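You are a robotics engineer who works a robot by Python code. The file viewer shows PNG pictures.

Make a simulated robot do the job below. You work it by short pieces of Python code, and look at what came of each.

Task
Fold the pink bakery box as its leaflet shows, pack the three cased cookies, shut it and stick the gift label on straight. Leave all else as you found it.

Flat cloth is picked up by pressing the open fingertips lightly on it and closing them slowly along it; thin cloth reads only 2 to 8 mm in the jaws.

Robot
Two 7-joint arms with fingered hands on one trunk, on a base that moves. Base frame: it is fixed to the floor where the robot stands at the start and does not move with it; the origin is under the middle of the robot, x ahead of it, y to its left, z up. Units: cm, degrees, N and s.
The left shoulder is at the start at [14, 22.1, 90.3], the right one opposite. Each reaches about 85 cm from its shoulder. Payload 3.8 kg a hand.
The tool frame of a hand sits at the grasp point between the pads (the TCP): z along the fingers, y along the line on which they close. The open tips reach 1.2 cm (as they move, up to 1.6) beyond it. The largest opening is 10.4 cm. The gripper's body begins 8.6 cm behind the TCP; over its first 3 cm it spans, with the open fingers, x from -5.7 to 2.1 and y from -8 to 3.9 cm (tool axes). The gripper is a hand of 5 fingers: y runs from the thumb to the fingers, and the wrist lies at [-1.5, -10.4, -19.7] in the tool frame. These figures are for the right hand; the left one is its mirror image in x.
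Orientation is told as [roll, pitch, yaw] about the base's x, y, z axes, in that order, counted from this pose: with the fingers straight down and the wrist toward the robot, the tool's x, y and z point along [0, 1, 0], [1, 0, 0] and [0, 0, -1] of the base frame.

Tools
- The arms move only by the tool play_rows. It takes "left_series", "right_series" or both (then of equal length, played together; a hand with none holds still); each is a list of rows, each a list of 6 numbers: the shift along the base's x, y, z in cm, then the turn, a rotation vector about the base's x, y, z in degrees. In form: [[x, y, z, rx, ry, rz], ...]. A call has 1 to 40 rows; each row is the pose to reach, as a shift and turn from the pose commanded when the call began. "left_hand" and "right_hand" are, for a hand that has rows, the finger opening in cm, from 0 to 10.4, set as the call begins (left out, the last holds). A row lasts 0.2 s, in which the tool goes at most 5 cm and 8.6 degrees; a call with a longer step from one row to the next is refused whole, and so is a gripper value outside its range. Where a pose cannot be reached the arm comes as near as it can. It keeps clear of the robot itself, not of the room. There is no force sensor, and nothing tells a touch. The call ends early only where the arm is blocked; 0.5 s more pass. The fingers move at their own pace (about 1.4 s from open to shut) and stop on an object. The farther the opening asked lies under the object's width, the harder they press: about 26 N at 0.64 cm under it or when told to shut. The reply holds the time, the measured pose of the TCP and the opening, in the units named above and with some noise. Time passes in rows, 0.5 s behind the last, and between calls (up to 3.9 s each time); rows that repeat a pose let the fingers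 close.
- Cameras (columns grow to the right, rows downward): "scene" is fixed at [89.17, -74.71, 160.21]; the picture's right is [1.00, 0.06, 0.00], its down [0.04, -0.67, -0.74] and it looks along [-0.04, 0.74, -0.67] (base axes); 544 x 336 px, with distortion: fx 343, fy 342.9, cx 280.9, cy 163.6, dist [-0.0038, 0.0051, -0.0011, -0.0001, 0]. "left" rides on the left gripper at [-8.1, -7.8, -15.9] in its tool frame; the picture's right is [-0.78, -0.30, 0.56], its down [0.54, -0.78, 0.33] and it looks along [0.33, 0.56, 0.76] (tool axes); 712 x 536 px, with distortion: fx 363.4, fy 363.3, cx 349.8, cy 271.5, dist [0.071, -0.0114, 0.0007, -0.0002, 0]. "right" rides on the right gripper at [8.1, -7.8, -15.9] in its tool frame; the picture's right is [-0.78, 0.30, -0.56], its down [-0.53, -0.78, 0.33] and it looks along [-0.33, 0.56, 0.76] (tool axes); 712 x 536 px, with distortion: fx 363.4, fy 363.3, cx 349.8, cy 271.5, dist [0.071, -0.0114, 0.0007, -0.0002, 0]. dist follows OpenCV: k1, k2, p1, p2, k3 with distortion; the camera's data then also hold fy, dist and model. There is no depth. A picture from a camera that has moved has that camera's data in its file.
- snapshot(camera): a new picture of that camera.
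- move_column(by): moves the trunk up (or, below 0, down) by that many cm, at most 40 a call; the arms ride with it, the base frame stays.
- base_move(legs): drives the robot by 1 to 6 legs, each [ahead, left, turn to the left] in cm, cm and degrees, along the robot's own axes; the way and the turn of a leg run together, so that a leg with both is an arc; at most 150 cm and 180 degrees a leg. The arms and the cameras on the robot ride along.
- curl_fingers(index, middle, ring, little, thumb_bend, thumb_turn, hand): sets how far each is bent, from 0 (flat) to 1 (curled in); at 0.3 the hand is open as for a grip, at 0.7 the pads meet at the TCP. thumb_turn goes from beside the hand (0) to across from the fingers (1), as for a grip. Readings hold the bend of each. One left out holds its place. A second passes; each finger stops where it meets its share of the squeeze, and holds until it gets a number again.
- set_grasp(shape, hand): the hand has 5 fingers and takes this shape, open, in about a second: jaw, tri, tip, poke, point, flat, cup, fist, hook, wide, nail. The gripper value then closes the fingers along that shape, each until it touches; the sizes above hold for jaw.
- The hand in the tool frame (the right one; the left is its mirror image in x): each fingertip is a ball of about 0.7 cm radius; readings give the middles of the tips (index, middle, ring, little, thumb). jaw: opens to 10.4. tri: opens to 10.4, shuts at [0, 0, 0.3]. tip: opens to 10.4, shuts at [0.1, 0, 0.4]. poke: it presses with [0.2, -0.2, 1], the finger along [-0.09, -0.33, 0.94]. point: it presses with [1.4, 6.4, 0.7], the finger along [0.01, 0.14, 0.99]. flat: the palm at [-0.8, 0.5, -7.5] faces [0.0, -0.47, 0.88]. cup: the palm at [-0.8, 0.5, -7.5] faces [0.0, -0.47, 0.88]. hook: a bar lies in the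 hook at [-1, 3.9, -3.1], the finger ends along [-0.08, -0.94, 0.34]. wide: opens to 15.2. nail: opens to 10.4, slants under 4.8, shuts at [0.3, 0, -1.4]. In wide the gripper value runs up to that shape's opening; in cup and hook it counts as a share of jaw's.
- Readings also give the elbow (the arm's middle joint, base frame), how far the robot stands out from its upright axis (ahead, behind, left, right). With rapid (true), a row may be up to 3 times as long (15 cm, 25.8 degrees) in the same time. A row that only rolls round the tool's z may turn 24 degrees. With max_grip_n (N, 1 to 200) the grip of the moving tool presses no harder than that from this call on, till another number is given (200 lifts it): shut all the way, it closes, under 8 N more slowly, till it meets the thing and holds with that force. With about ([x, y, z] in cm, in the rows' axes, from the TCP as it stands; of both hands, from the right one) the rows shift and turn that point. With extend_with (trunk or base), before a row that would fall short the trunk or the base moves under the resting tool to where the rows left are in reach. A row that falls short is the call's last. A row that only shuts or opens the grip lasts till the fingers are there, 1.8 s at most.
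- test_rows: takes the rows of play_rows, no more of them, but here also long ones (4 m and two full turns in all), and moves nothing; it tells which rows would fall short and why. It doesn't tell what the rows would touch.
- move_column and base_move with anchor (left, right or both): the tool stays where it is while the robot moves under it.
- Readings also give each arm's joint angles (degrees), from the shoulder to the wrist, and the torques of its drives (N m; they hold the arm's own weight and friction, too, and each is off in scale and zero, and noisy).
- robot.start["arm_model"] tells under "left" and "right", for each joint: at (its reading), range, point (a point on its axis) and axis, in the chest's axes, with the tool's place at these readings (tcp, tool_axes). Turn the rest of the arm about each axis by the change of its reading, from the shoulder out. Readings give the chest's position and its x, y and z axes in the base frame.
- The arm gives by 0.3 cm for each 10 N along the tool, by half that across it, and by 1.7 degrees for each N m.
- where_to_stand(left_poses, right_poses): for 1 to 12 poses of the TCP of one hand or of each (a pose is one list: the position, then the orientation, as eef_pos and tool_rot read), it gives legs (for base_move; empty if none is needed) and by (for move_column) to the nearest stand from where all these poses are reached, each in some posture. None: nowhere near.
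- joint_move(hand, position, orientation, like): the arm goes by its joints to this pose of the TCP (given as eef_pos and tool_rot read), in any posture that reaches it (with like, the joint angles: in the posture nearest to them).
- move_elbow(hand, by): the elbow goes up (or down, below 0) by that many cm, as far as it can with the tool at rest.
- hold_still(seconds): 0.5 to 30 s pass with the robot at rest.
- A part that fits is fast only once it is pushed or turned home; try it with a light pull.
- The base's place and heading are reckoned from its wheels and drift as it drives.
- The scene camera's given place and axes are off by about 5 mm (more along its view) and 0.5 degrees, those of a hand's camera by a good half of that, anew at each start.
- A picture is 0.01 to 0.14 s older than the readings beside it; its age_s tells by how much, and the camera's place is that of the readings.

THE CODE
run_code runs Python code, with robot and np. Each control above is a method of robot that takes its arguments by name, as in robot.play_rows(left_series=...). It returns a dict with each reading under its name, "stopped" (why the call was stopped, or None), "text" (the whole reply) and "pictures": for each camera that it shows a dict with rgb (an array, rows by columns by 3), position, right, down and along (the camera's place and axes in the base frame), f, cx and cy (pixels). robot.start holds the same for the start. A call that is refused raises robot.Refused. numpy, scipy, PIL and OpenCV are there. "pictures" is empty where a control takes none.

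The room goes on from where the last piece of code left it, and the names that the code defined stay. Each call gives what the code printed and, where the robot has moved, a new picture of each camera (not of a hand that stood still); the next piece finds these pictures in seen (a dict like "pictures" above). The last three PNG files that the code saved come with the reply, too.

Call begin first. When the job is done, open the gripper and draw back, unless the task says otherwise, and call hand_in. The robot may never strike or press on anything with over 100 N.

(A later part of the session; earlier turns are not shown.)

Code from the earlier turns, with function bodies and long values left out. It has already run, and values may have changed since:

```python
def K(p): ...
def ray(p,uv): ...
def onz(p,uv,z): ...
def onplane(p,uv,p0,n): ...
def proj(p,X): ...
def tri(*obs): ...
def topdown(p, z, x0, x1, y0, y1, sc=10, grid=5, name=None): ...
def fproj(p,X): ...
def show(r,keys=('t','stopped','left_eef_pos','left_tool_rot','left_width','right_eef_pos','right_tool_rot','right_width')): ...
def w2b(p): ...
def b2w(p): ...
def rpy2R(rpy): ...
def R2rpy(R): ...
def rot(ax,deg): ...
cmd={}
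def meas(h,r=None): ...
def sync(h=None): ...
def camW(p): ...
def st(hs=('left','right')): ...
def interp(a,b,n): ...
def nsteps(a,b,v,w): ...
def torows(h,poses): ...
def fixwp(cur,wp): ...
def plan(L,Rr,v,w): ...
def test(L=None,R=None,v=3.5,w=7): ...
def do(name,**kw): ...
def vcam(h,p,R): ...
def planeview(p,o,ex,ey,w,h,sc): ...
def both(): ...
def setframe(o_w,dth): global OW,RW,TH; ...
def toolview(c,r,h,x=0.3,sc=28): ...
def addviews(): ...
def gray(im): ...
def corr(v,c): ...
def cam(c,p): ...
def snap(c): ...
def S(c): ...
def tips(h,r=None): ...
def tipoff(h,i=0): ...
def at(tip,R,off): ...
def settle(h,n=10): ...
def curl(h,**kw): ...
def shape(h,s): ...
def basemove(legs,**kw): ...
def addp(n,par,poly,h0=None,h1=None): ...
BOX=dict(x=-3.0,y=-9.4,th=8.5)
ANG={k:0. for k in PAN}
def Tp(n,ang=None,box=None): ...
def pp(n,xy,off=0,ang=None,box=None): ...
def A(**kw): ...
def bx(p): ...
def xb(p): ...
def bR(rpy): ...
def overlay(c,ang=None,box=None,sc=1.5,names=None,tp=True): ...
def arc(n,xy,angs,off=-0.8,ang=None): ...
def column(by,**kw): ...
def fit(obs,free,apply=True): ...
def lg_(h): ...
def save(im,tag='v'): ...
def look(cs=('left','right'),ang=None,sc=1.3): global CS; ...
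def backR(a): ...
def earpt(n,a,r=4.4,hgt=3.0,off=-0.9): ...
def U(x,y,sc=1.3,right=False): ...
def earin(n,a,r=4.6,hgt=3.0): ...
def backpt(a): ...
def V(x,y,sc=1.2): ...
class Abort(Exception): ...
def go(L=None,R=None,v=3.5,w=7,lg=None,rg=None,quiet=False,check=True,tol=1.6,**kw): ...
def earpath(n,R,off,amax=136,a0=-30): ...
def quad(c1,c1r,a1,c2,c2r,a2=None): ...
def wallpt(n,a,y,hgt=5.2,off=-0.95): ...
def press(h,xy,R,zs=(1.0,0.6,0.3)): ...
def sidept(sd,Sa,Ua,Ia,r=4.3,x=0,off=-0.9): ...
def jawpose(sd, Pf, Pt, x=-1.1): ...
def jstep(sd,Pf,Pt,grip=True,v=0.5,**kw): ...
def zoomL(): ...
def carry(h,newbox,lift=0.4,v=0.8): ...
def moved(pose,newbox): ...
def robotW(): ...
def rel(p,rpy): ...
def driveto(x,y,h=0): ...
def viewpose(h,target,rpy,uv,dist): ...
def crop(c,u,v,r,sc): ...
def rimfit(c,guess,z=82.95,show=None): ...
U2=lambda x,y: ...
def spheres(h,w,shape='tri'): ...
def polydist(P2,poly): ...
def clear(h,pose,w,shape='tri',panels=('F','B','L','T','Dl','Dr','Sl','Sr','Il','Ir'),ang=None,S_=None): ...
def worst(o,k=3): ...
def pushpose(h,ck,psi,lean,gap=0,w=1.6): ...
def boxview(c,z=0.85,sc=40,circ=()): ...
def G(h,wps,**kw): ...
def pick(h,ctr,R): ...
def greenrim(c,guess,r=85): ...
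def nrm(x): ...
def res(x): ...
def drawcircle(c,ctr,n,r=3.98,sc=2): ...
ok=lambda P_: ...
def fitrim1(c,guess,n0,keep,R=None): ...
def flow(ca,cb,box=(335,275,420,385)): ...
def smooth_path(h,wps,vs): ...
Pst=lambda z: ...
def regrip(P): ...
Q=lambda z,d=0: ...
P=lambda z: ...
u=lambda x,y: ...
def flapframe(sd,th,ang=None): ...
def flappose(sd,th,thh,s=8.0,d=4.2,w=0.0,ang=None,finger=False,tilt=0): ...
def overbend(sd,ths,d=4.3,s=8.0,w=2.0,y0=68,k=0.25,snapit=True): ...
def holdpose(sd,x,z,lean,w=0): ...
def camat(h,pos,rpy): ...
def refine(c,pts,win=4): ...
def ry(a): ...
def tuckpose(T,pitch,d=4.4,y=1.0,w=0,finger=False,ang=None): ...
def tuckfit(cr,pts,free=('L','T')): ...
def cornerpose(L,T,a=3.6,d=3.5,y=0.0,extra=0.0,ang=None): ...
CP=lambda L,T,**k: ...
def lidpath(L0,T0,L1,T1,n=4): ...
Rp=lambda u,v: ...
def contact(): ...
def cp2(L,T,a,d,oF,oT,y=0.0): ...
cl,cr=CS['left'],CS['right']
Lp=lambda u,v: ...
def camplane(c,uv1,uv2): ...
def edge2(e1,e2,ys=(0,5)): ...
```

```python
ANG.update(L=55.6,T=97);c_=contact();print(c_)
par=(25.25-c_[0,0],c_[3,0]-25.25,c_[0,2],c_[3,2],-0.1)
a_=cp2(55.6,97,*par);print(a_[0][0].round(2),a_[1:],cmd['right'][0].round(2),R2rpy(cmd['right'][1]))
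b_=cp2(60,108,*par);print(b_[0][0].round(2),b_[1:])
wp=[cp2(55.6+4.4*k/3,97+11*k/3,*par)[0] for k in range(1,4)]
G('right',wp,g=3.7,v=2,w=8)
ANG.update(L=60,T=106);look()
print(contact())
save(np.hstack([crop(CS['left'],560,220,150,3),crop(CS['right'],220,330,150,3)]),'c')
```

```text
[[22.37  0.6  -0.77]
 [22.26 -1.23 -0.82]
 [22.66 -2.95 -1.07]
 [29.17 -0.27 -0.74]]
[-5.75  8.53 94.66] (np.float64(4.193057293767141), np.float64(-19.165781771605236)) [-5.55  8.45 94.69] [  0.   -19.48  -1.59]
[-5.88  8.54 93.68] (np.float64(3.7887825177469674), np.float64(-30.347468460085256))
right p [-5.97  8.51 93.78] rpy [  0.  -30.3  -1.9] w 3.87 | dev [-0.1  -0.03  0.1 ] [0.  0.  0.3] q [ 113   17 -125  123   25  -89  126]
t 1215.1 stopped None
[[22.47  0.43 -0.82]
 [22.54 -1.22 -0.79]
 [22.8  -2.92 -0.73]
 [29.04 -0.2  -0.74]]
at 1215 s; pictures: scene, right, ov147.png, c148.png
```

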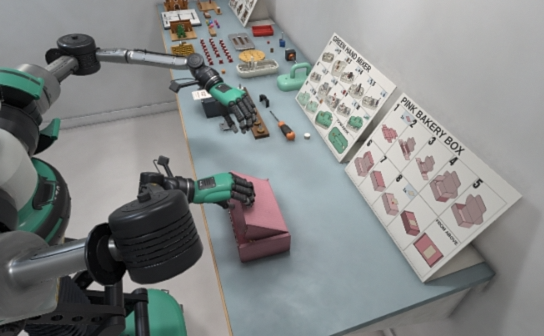

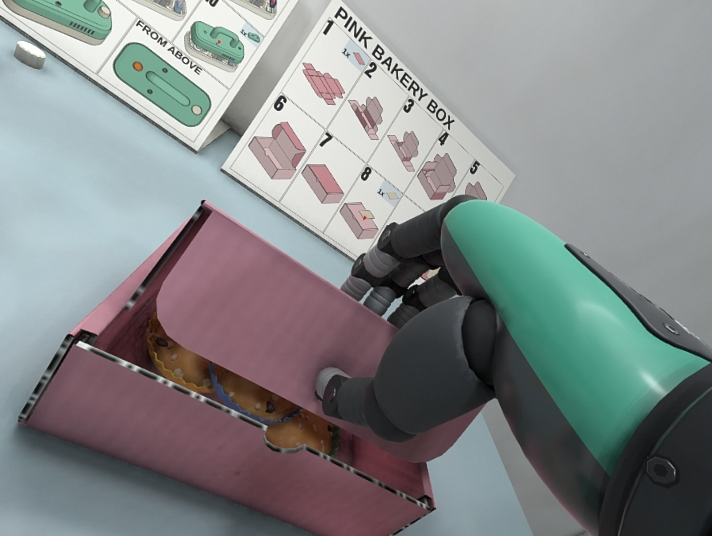

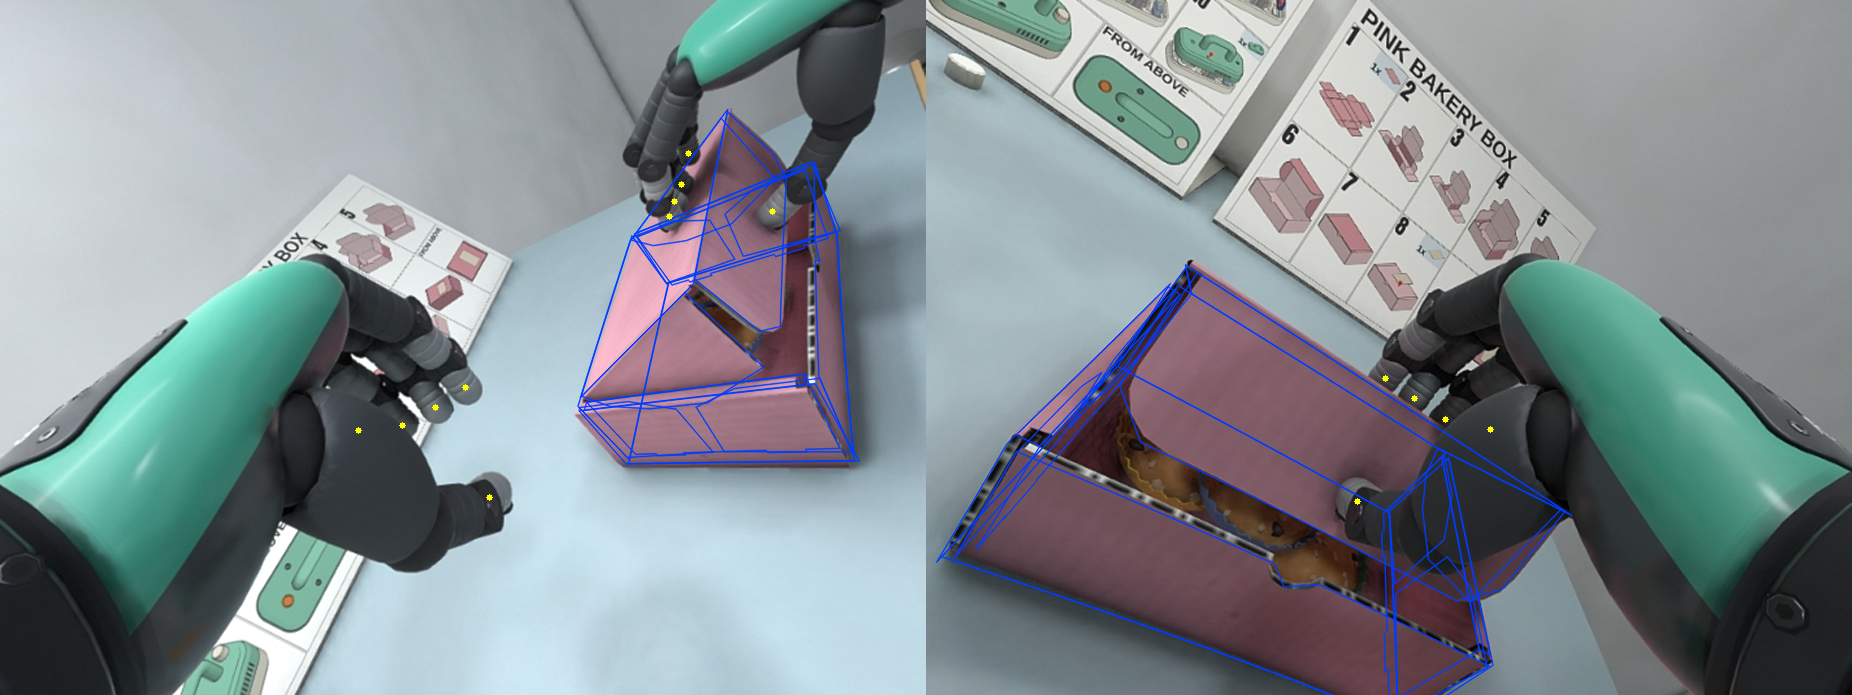

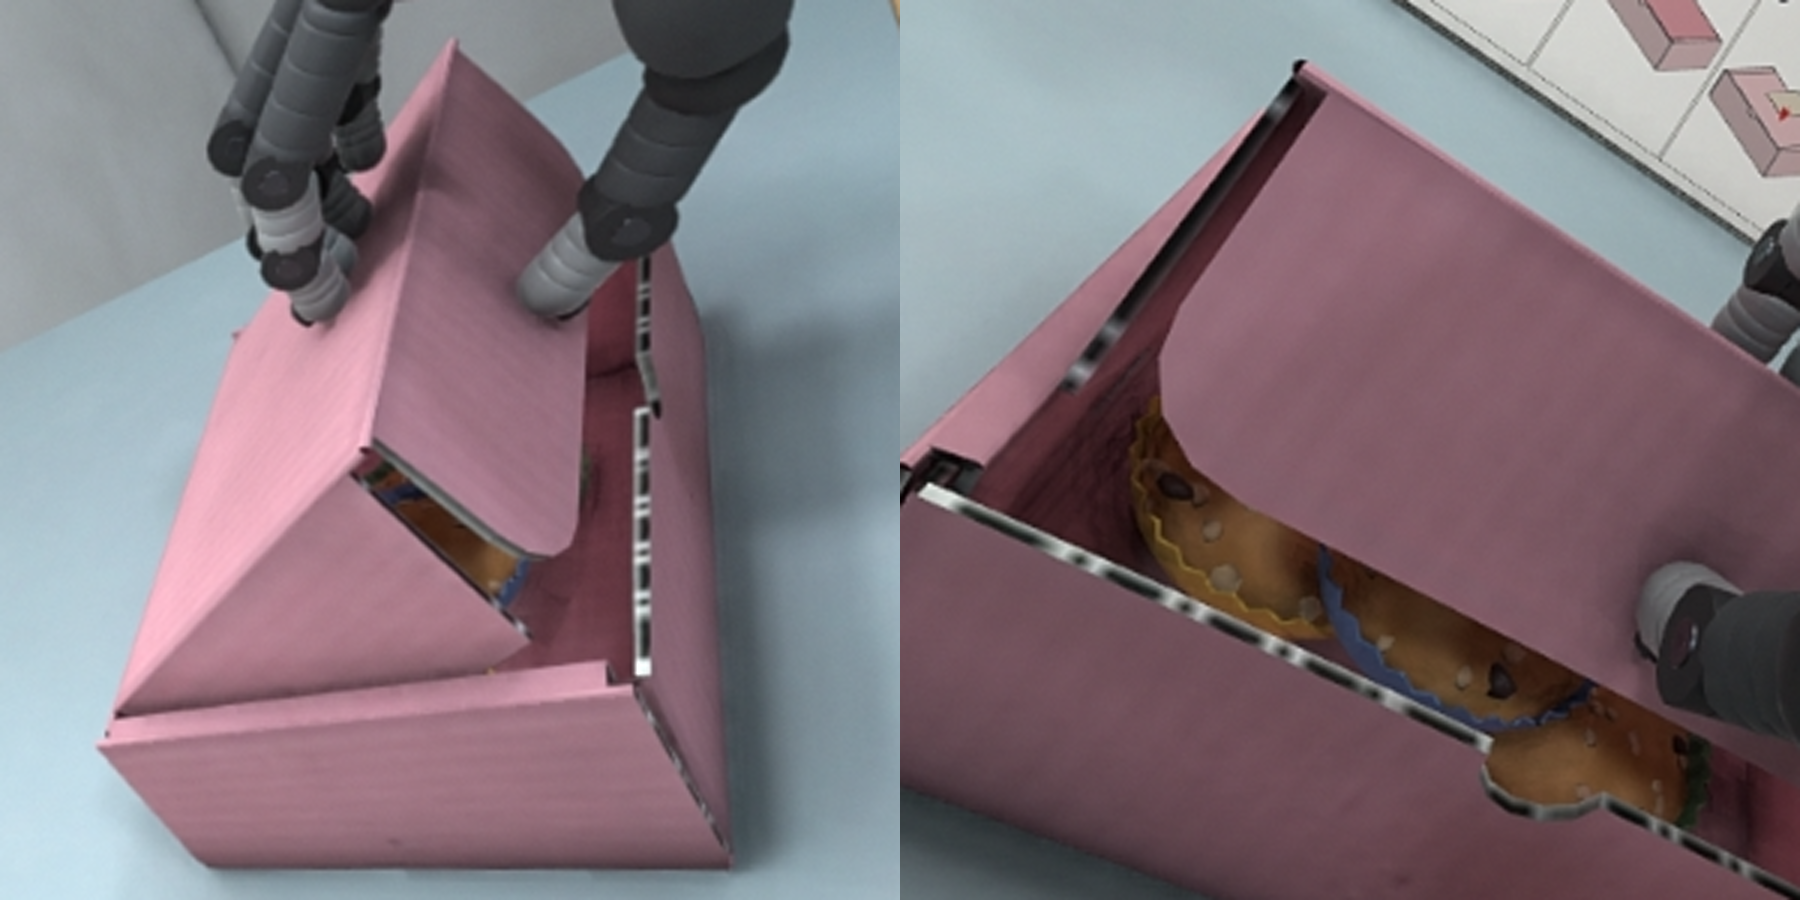

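```python
BOX['x']+=0.12
c_=contact();par=(25.25-c_[0,0],c_[3,0]-25.25,c_[0,2],c_[3,2],-0.1)
wp=[cp2(60+10*k/4,106,*par)[0] for k in range(1,5)]
print(worst(clear('right',wp[-1],3.87,'jaw',panels=('F','Sl','Sr'),ang=A(L=70,T=106))),xb(pp('T',(31.1,0),-0.15,A(L=70,T=106))).round(2))
test(R=wp)
G('right',wp,v=2,w=8)
ANG.update(L=70,T=106);look()
print(contact())
save(np.hstack([crop(CS['left'],560,220,150,3),crop(CS['right'],220,330,150,3)]),'c')
```

```text
[('F', (0.7, 48)), ('table', (7.1, 0)), ('Sr', (7.5, 36))] [-5.63  0.    5.6 ]
every row is in reach
right fingertips at the last pose, as now bent (base frame): [[77.6, -18.0, 93.3], [78.1, -19.6, 93.4], [78.4, -21.3, 93.4], [78.1, -23.0, 94.4], [73.9, -19.9, 90.1]]
right p [-6.57  8.64 92.09] rpy [ -0.3 -39.2  -1.8] w 3.73 | dev [0.08 0.07 0.1 ] [-0.2  0.1  0.2] q [ 108   12 -130  122   14  -99  132]
t 1216.4 stopped None
[[22.5   0.54 -0.91]
 [22.46 -1.09 -0.86]
 [22.96 -2.82 -0.9 ]
 [28.87 -0.09 -0.81]]
at 1216 s; pictures: scene, right, ov149.png, c150.png
```

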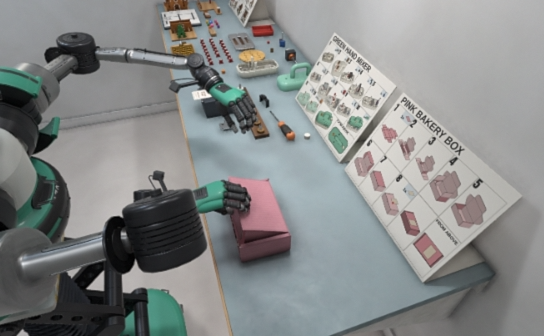

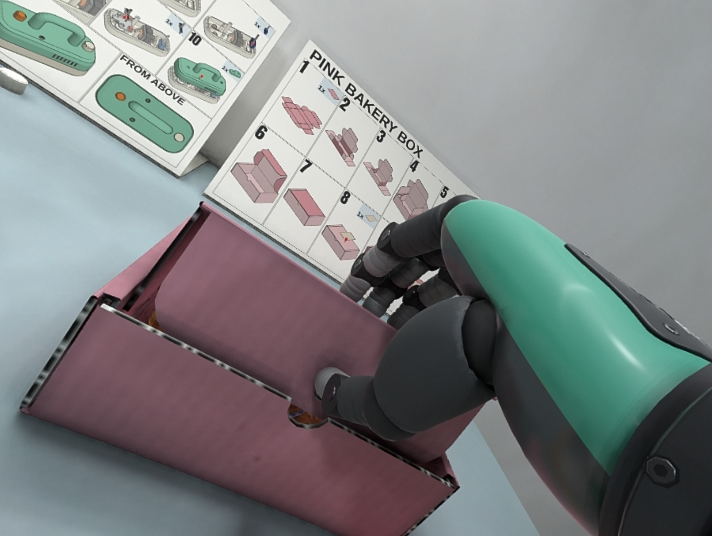

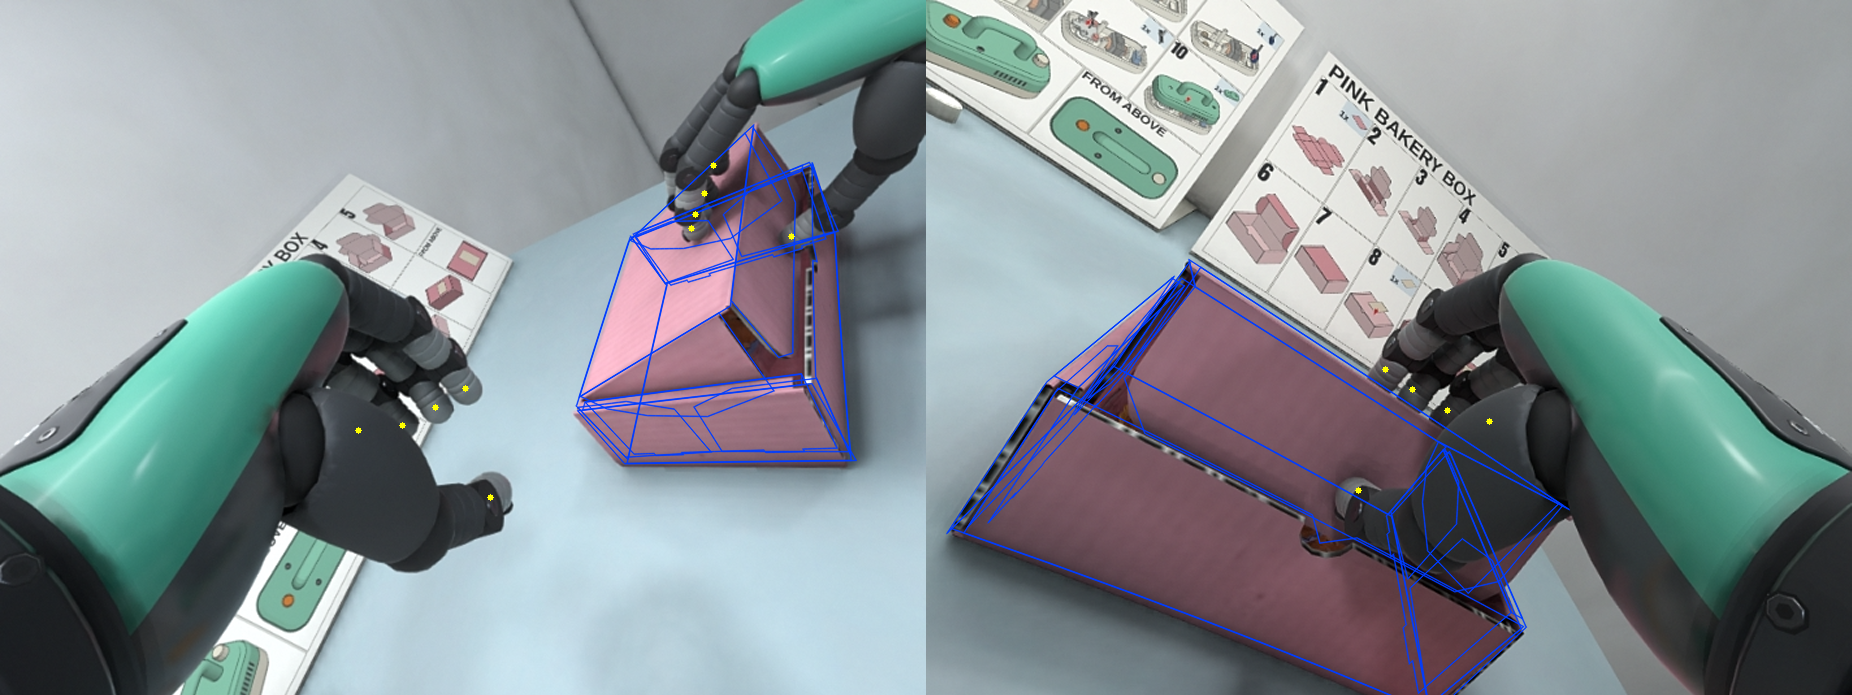

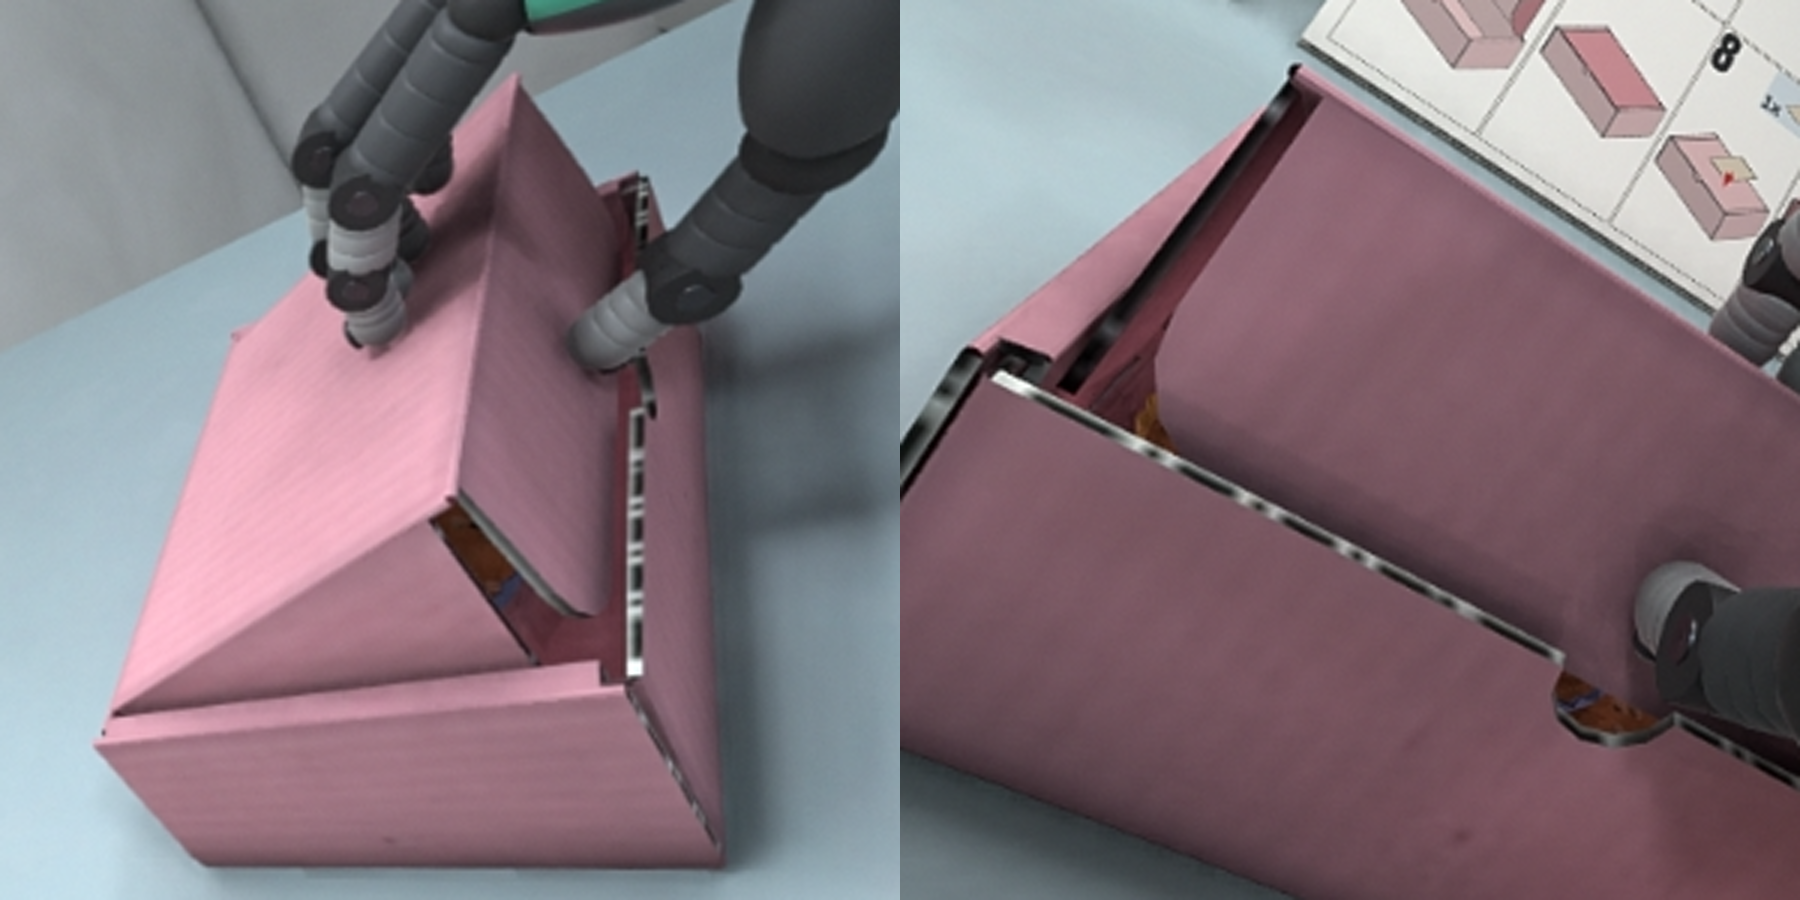

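```python
pm,Rm=meas('right')[:2]
tp=tips('right');foff=Rm.T@((tp[0]+tp[1])/2-pm);print(foff.round(2))
def fpose(L,pt,a=2.77,y=-0.3,o=-0.88):
    R=bR([0,pt,0]);return (pp('L',(25.25-a,y),o,A(L=L))-R@foff,R)
print(fpose(70,-39.3)[0].round(2),cmd['right'][0].round(2))
wp=[fpose(72.5,-41),fpose(74,-39),fpose(75,-33),fpose(76,-26),fpose(77,-18),fpose(78,-10),fpose(80,0)]
for p_,L in zip(wp,(72.5,74,75,76,77,78,80)):
    print(L,worst(clear('right',p_,3.73,'jaw',panels=('F','T'),ang=A(L=L,T=100))))
G('right',wp,v=2,w=12)
ANG.update(L=80,T=96);look()
print(contact())
save(np.hstack([crop(CS['left'],560,220,150,3),crop(CS['right'],220,330,150,3)]),'c')
```

```text
[-0.27  2.62  0.39]
[-6.57  8.63 92.08] [-6.65  8.57 91.99]
72.5 [('T', (-0.5, 48)), ('F', (0.5, 48)), ('table', (6.7, 0))]
74 [('T', (-0.3, 48)), ('F', (0.3, 48)), ('table', (6.6, 0))]
75 [('T', (0.1, 48)), ('F', (0.5, 48)), ('table', (6.9, 0))]
76 [('T', (0.6, 48)), ('F', (0.8, 48)), ('table', (7.3, 0))]
77 [('T', (0.9, 48)), ('F', (1.4, 48)), ('table', (7.9, 0))]
78 [('T', (1.2, 48)), ('F', (1.9, 48)), ('table', (8.4, 0))]
80 [('T', (1.4, 48)), ('F', (2.5, 48)), ('table', (9.0, 0))]
Traceback (most recent call last):
  File "code202", line 9, in <module>
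    G('right',wp,v=2,w=12)
    ~^^^^^^^^^^^^^^^^^^^^^
  File "code127", line 4, in G
    return go(**{'L' if h=='left' else 'R':wps},**kw)
  File "code63", line 17, in go
    r=robot.play_rows(**a,**kw);LAST['r']=r
Refused: row 7 steps farther than a row can; nothing moved
at 1216 s; pictures: scene
```

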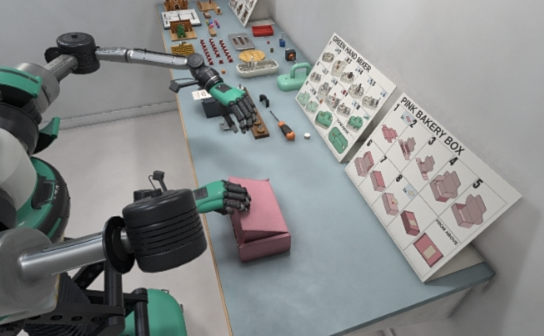

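```python
G('right',wp,v=1,w=4)
ANG.update(L=80,T=96);look()
print(contact())
save(np.hstack([crop(CS['left'],560,220,150,3),crop(CS['right'],220,330,150,3)]),'c')
```

```text
right p [-7.54  8.55 92.33] rpy [ 0.1  0.  -2.1] w 3.6 | dev [ 0.04 -0.12  0.05] [ 0.1 -0.   0.1] q [ 108   26 -110  114   55  -75  100]
t 1219.4 stopped None
[[22.57  0.45 -0.93]
 [22.6  -1.21 -0.93]
 [22.57 -2.85 -1.3 ]
 [25.24 -0.13 -2.39]]
at 1219 s; pictures: scene, right, ov151.png, c152.png
```

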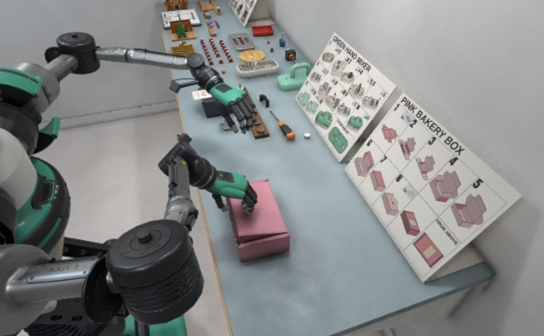

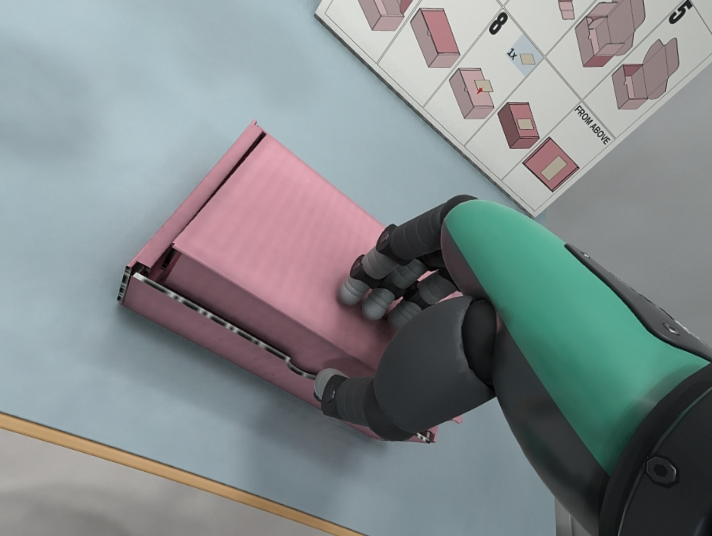

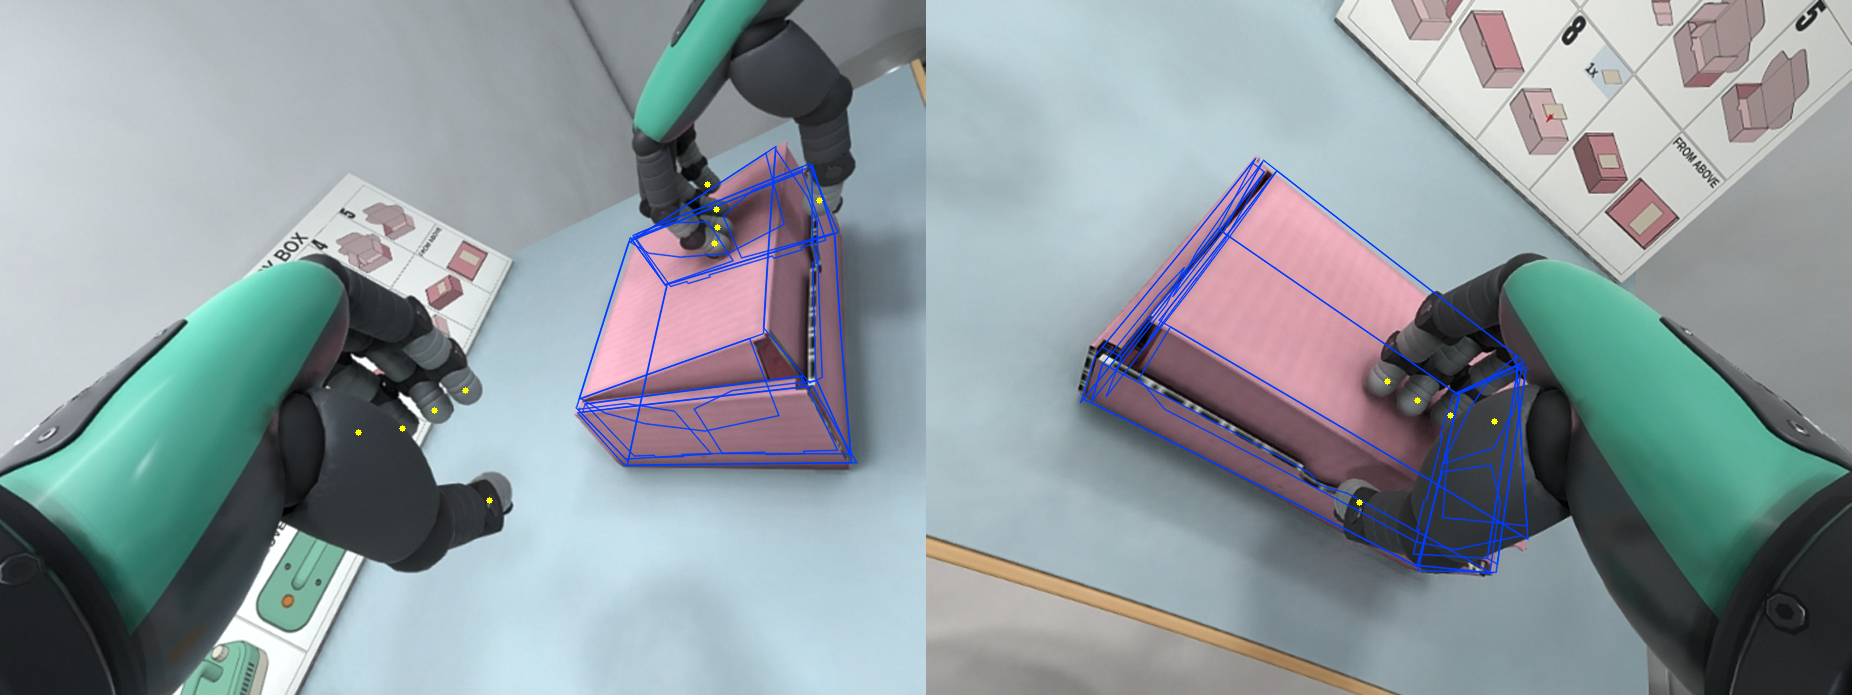

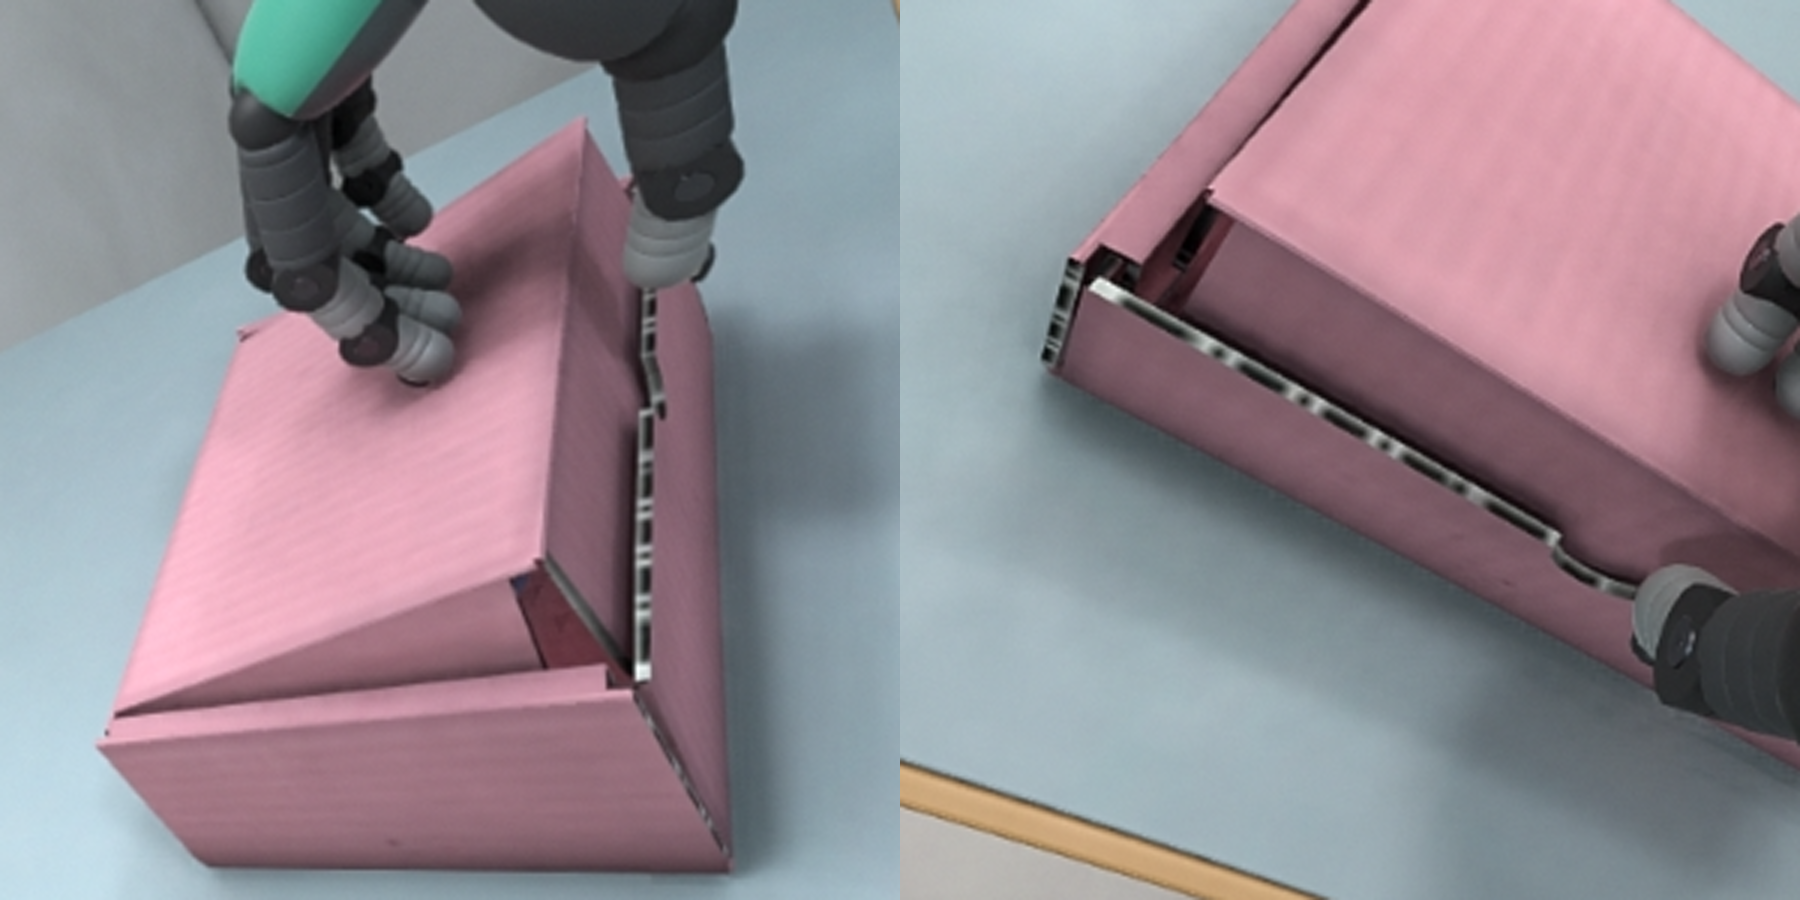

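```python
wp=[fpose(83,5),fpose(86,10),fpose(88,12)]
G('right',wp,v=0.4,w=4)
ANG.update(L=88,T=92);look()
print(contact())
save(np.hstack([crop(CS['left'],560,220,150,3),crop(CS['right'],250,260,150,3)]),'c')
```

```text
right p [-7.69  8.58 91.55] rpy [-0.1 12.2 -2.1] w 3.8 | dev [ 0.08 -0.1   0.04] [-0.1  0.2  0.1] q [ 108   25 -108  107   70  -73   89]
t 1220.9 stopped None
[[22.51  0.54 -0.98]
 [22.4  -1.28 -0.94]
 [22.39 -2.83 -1.31]
 [23.57 -0.11 -2.36]]
at 1221 s; pictures: scene, right, ov153.png, c154.png
```

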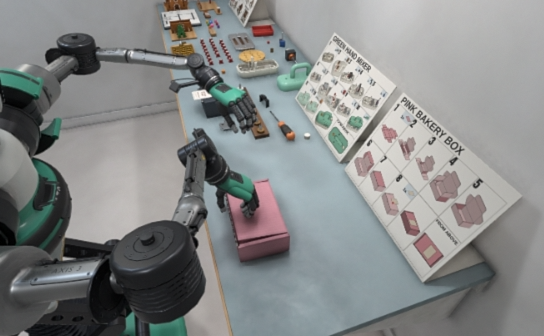

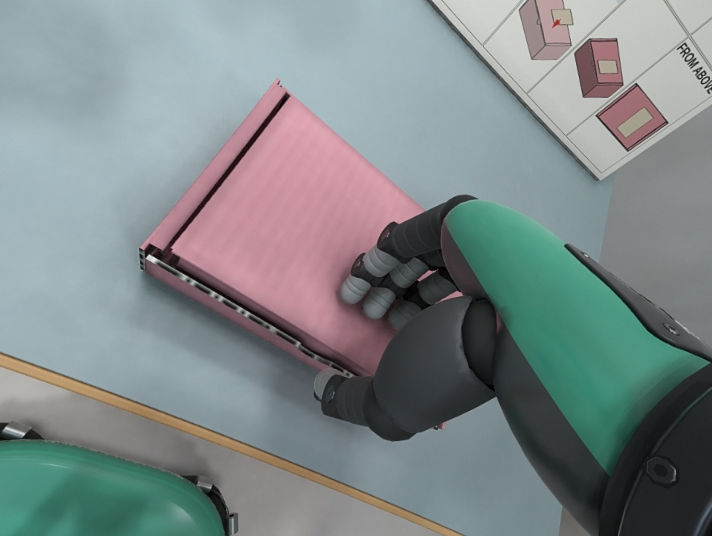

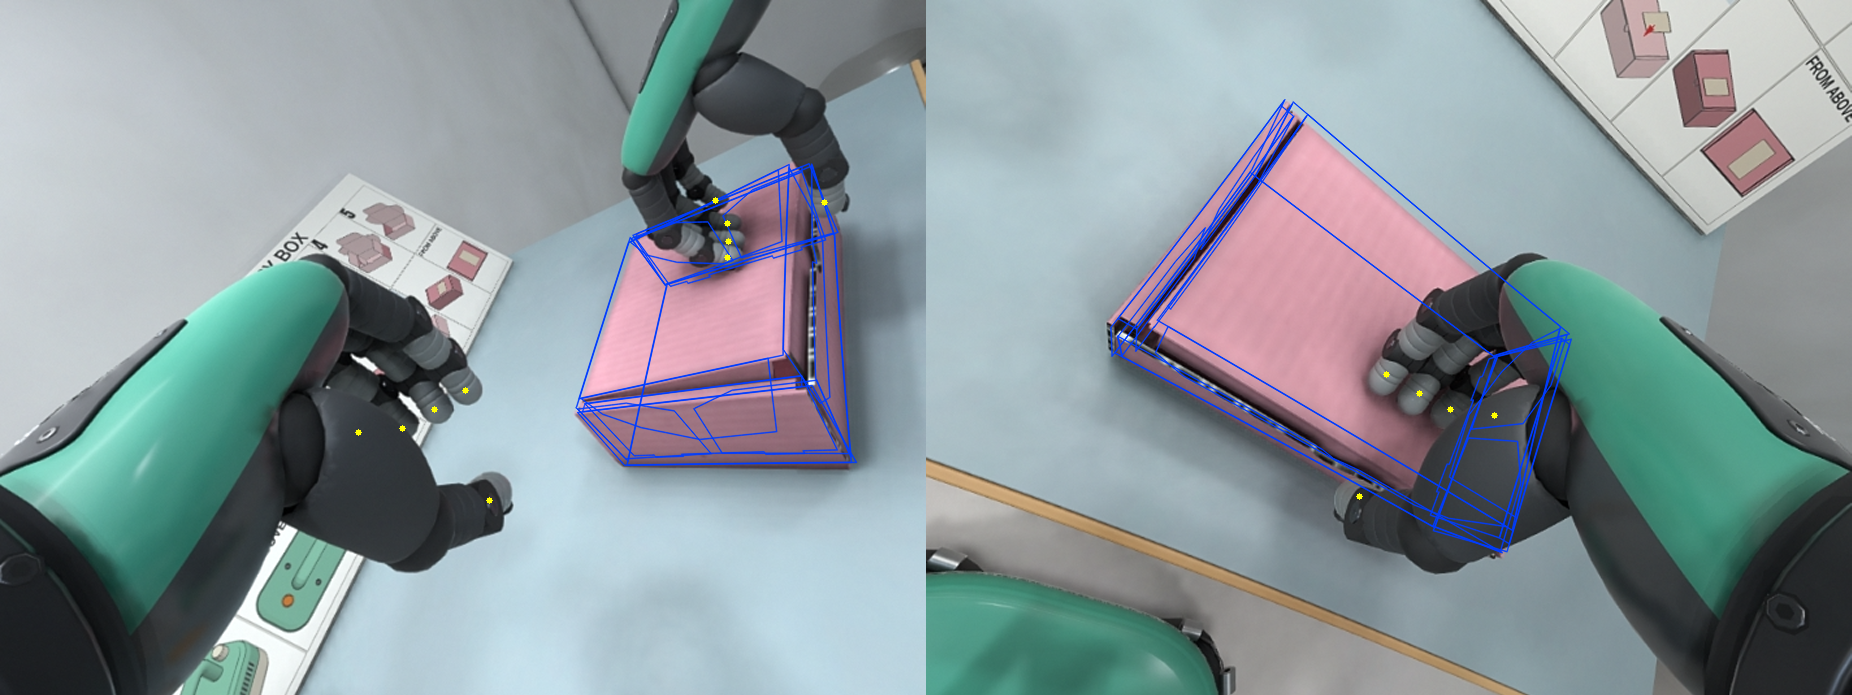

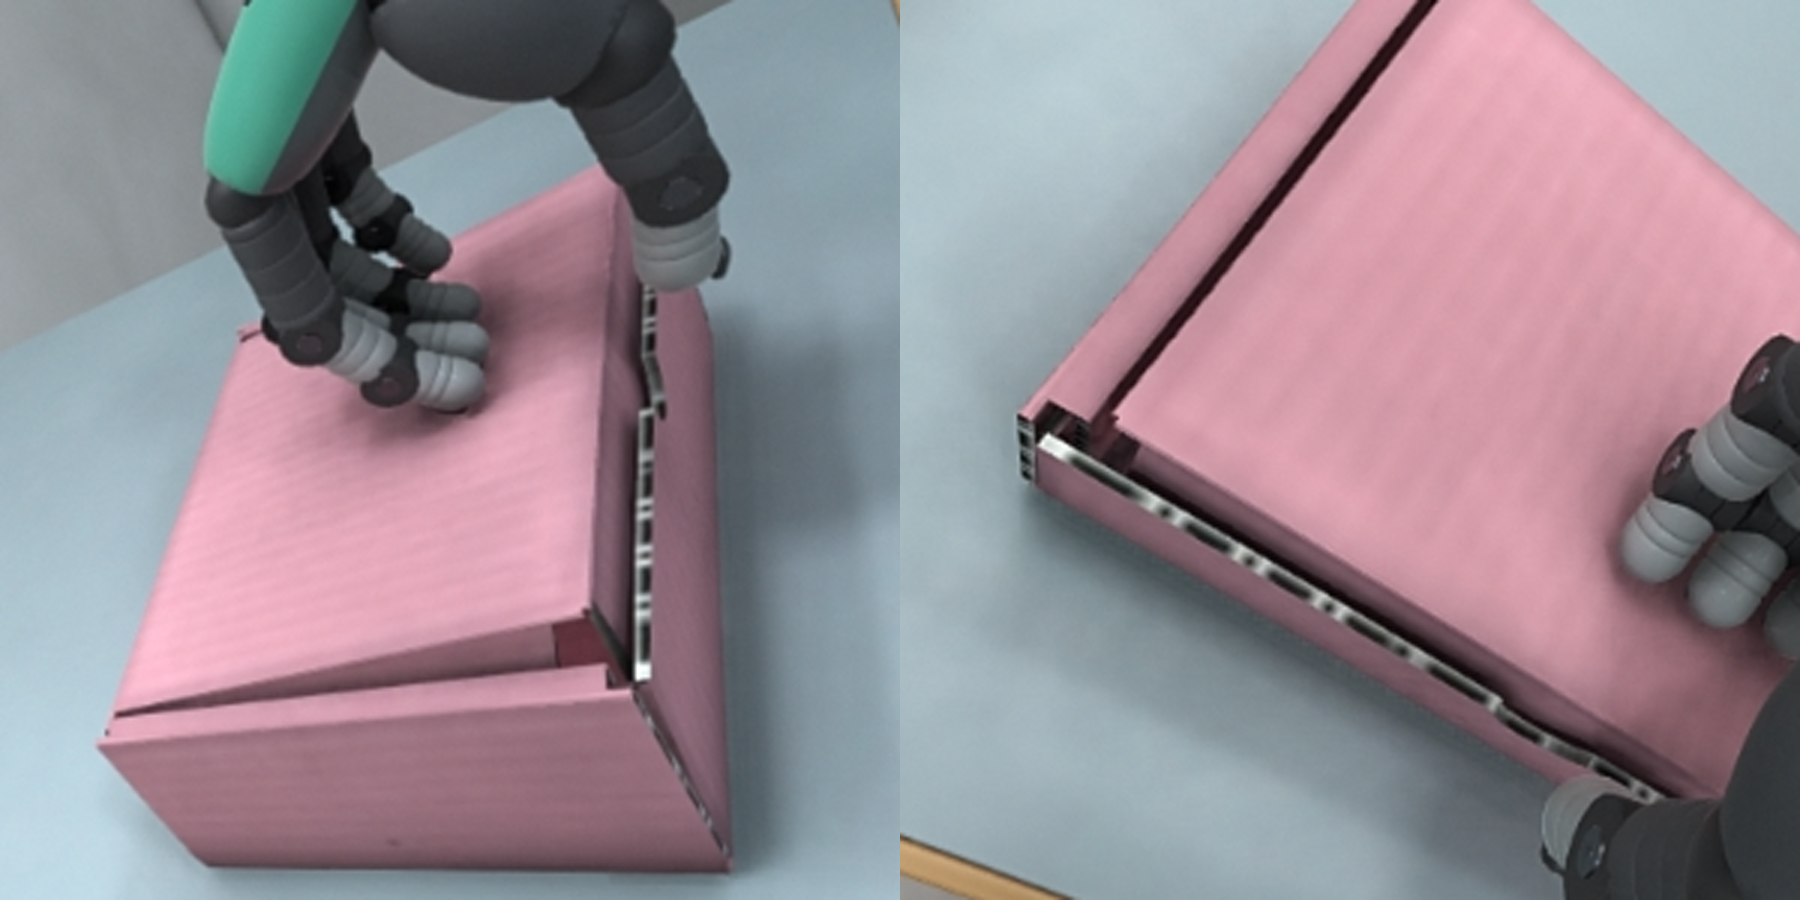

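```python
wp=[fpose(91,12),fpose(94,12)]
G('right',wp,v=0.3,w=4)
ANG.update(L=94,T=90);look()
print(contact())
save(np.hstack([crop(CS['left'],560,220,150,3),crop(CS['right'],250,260,150,3)]),'c')
```

```text
right p [-7.85  8.65 90.62] rpy [-0.1 12.  -2.4] w 3.84 | dev [ 0.05 -0.03  0.11] [-0.1  0.  -0.2] q [ 107   25 -108  107   69  -73   90]
t 1222.1 stopped None
[[22.53  0.6  -1.06]
 [22.43 -1.22 -1.01]
 [22.39 -2.77 -1.38]
 [23.05 -0.03 -2.35]]
at 1222 s; pictures: scene, right, ov155.png, c156.png
```

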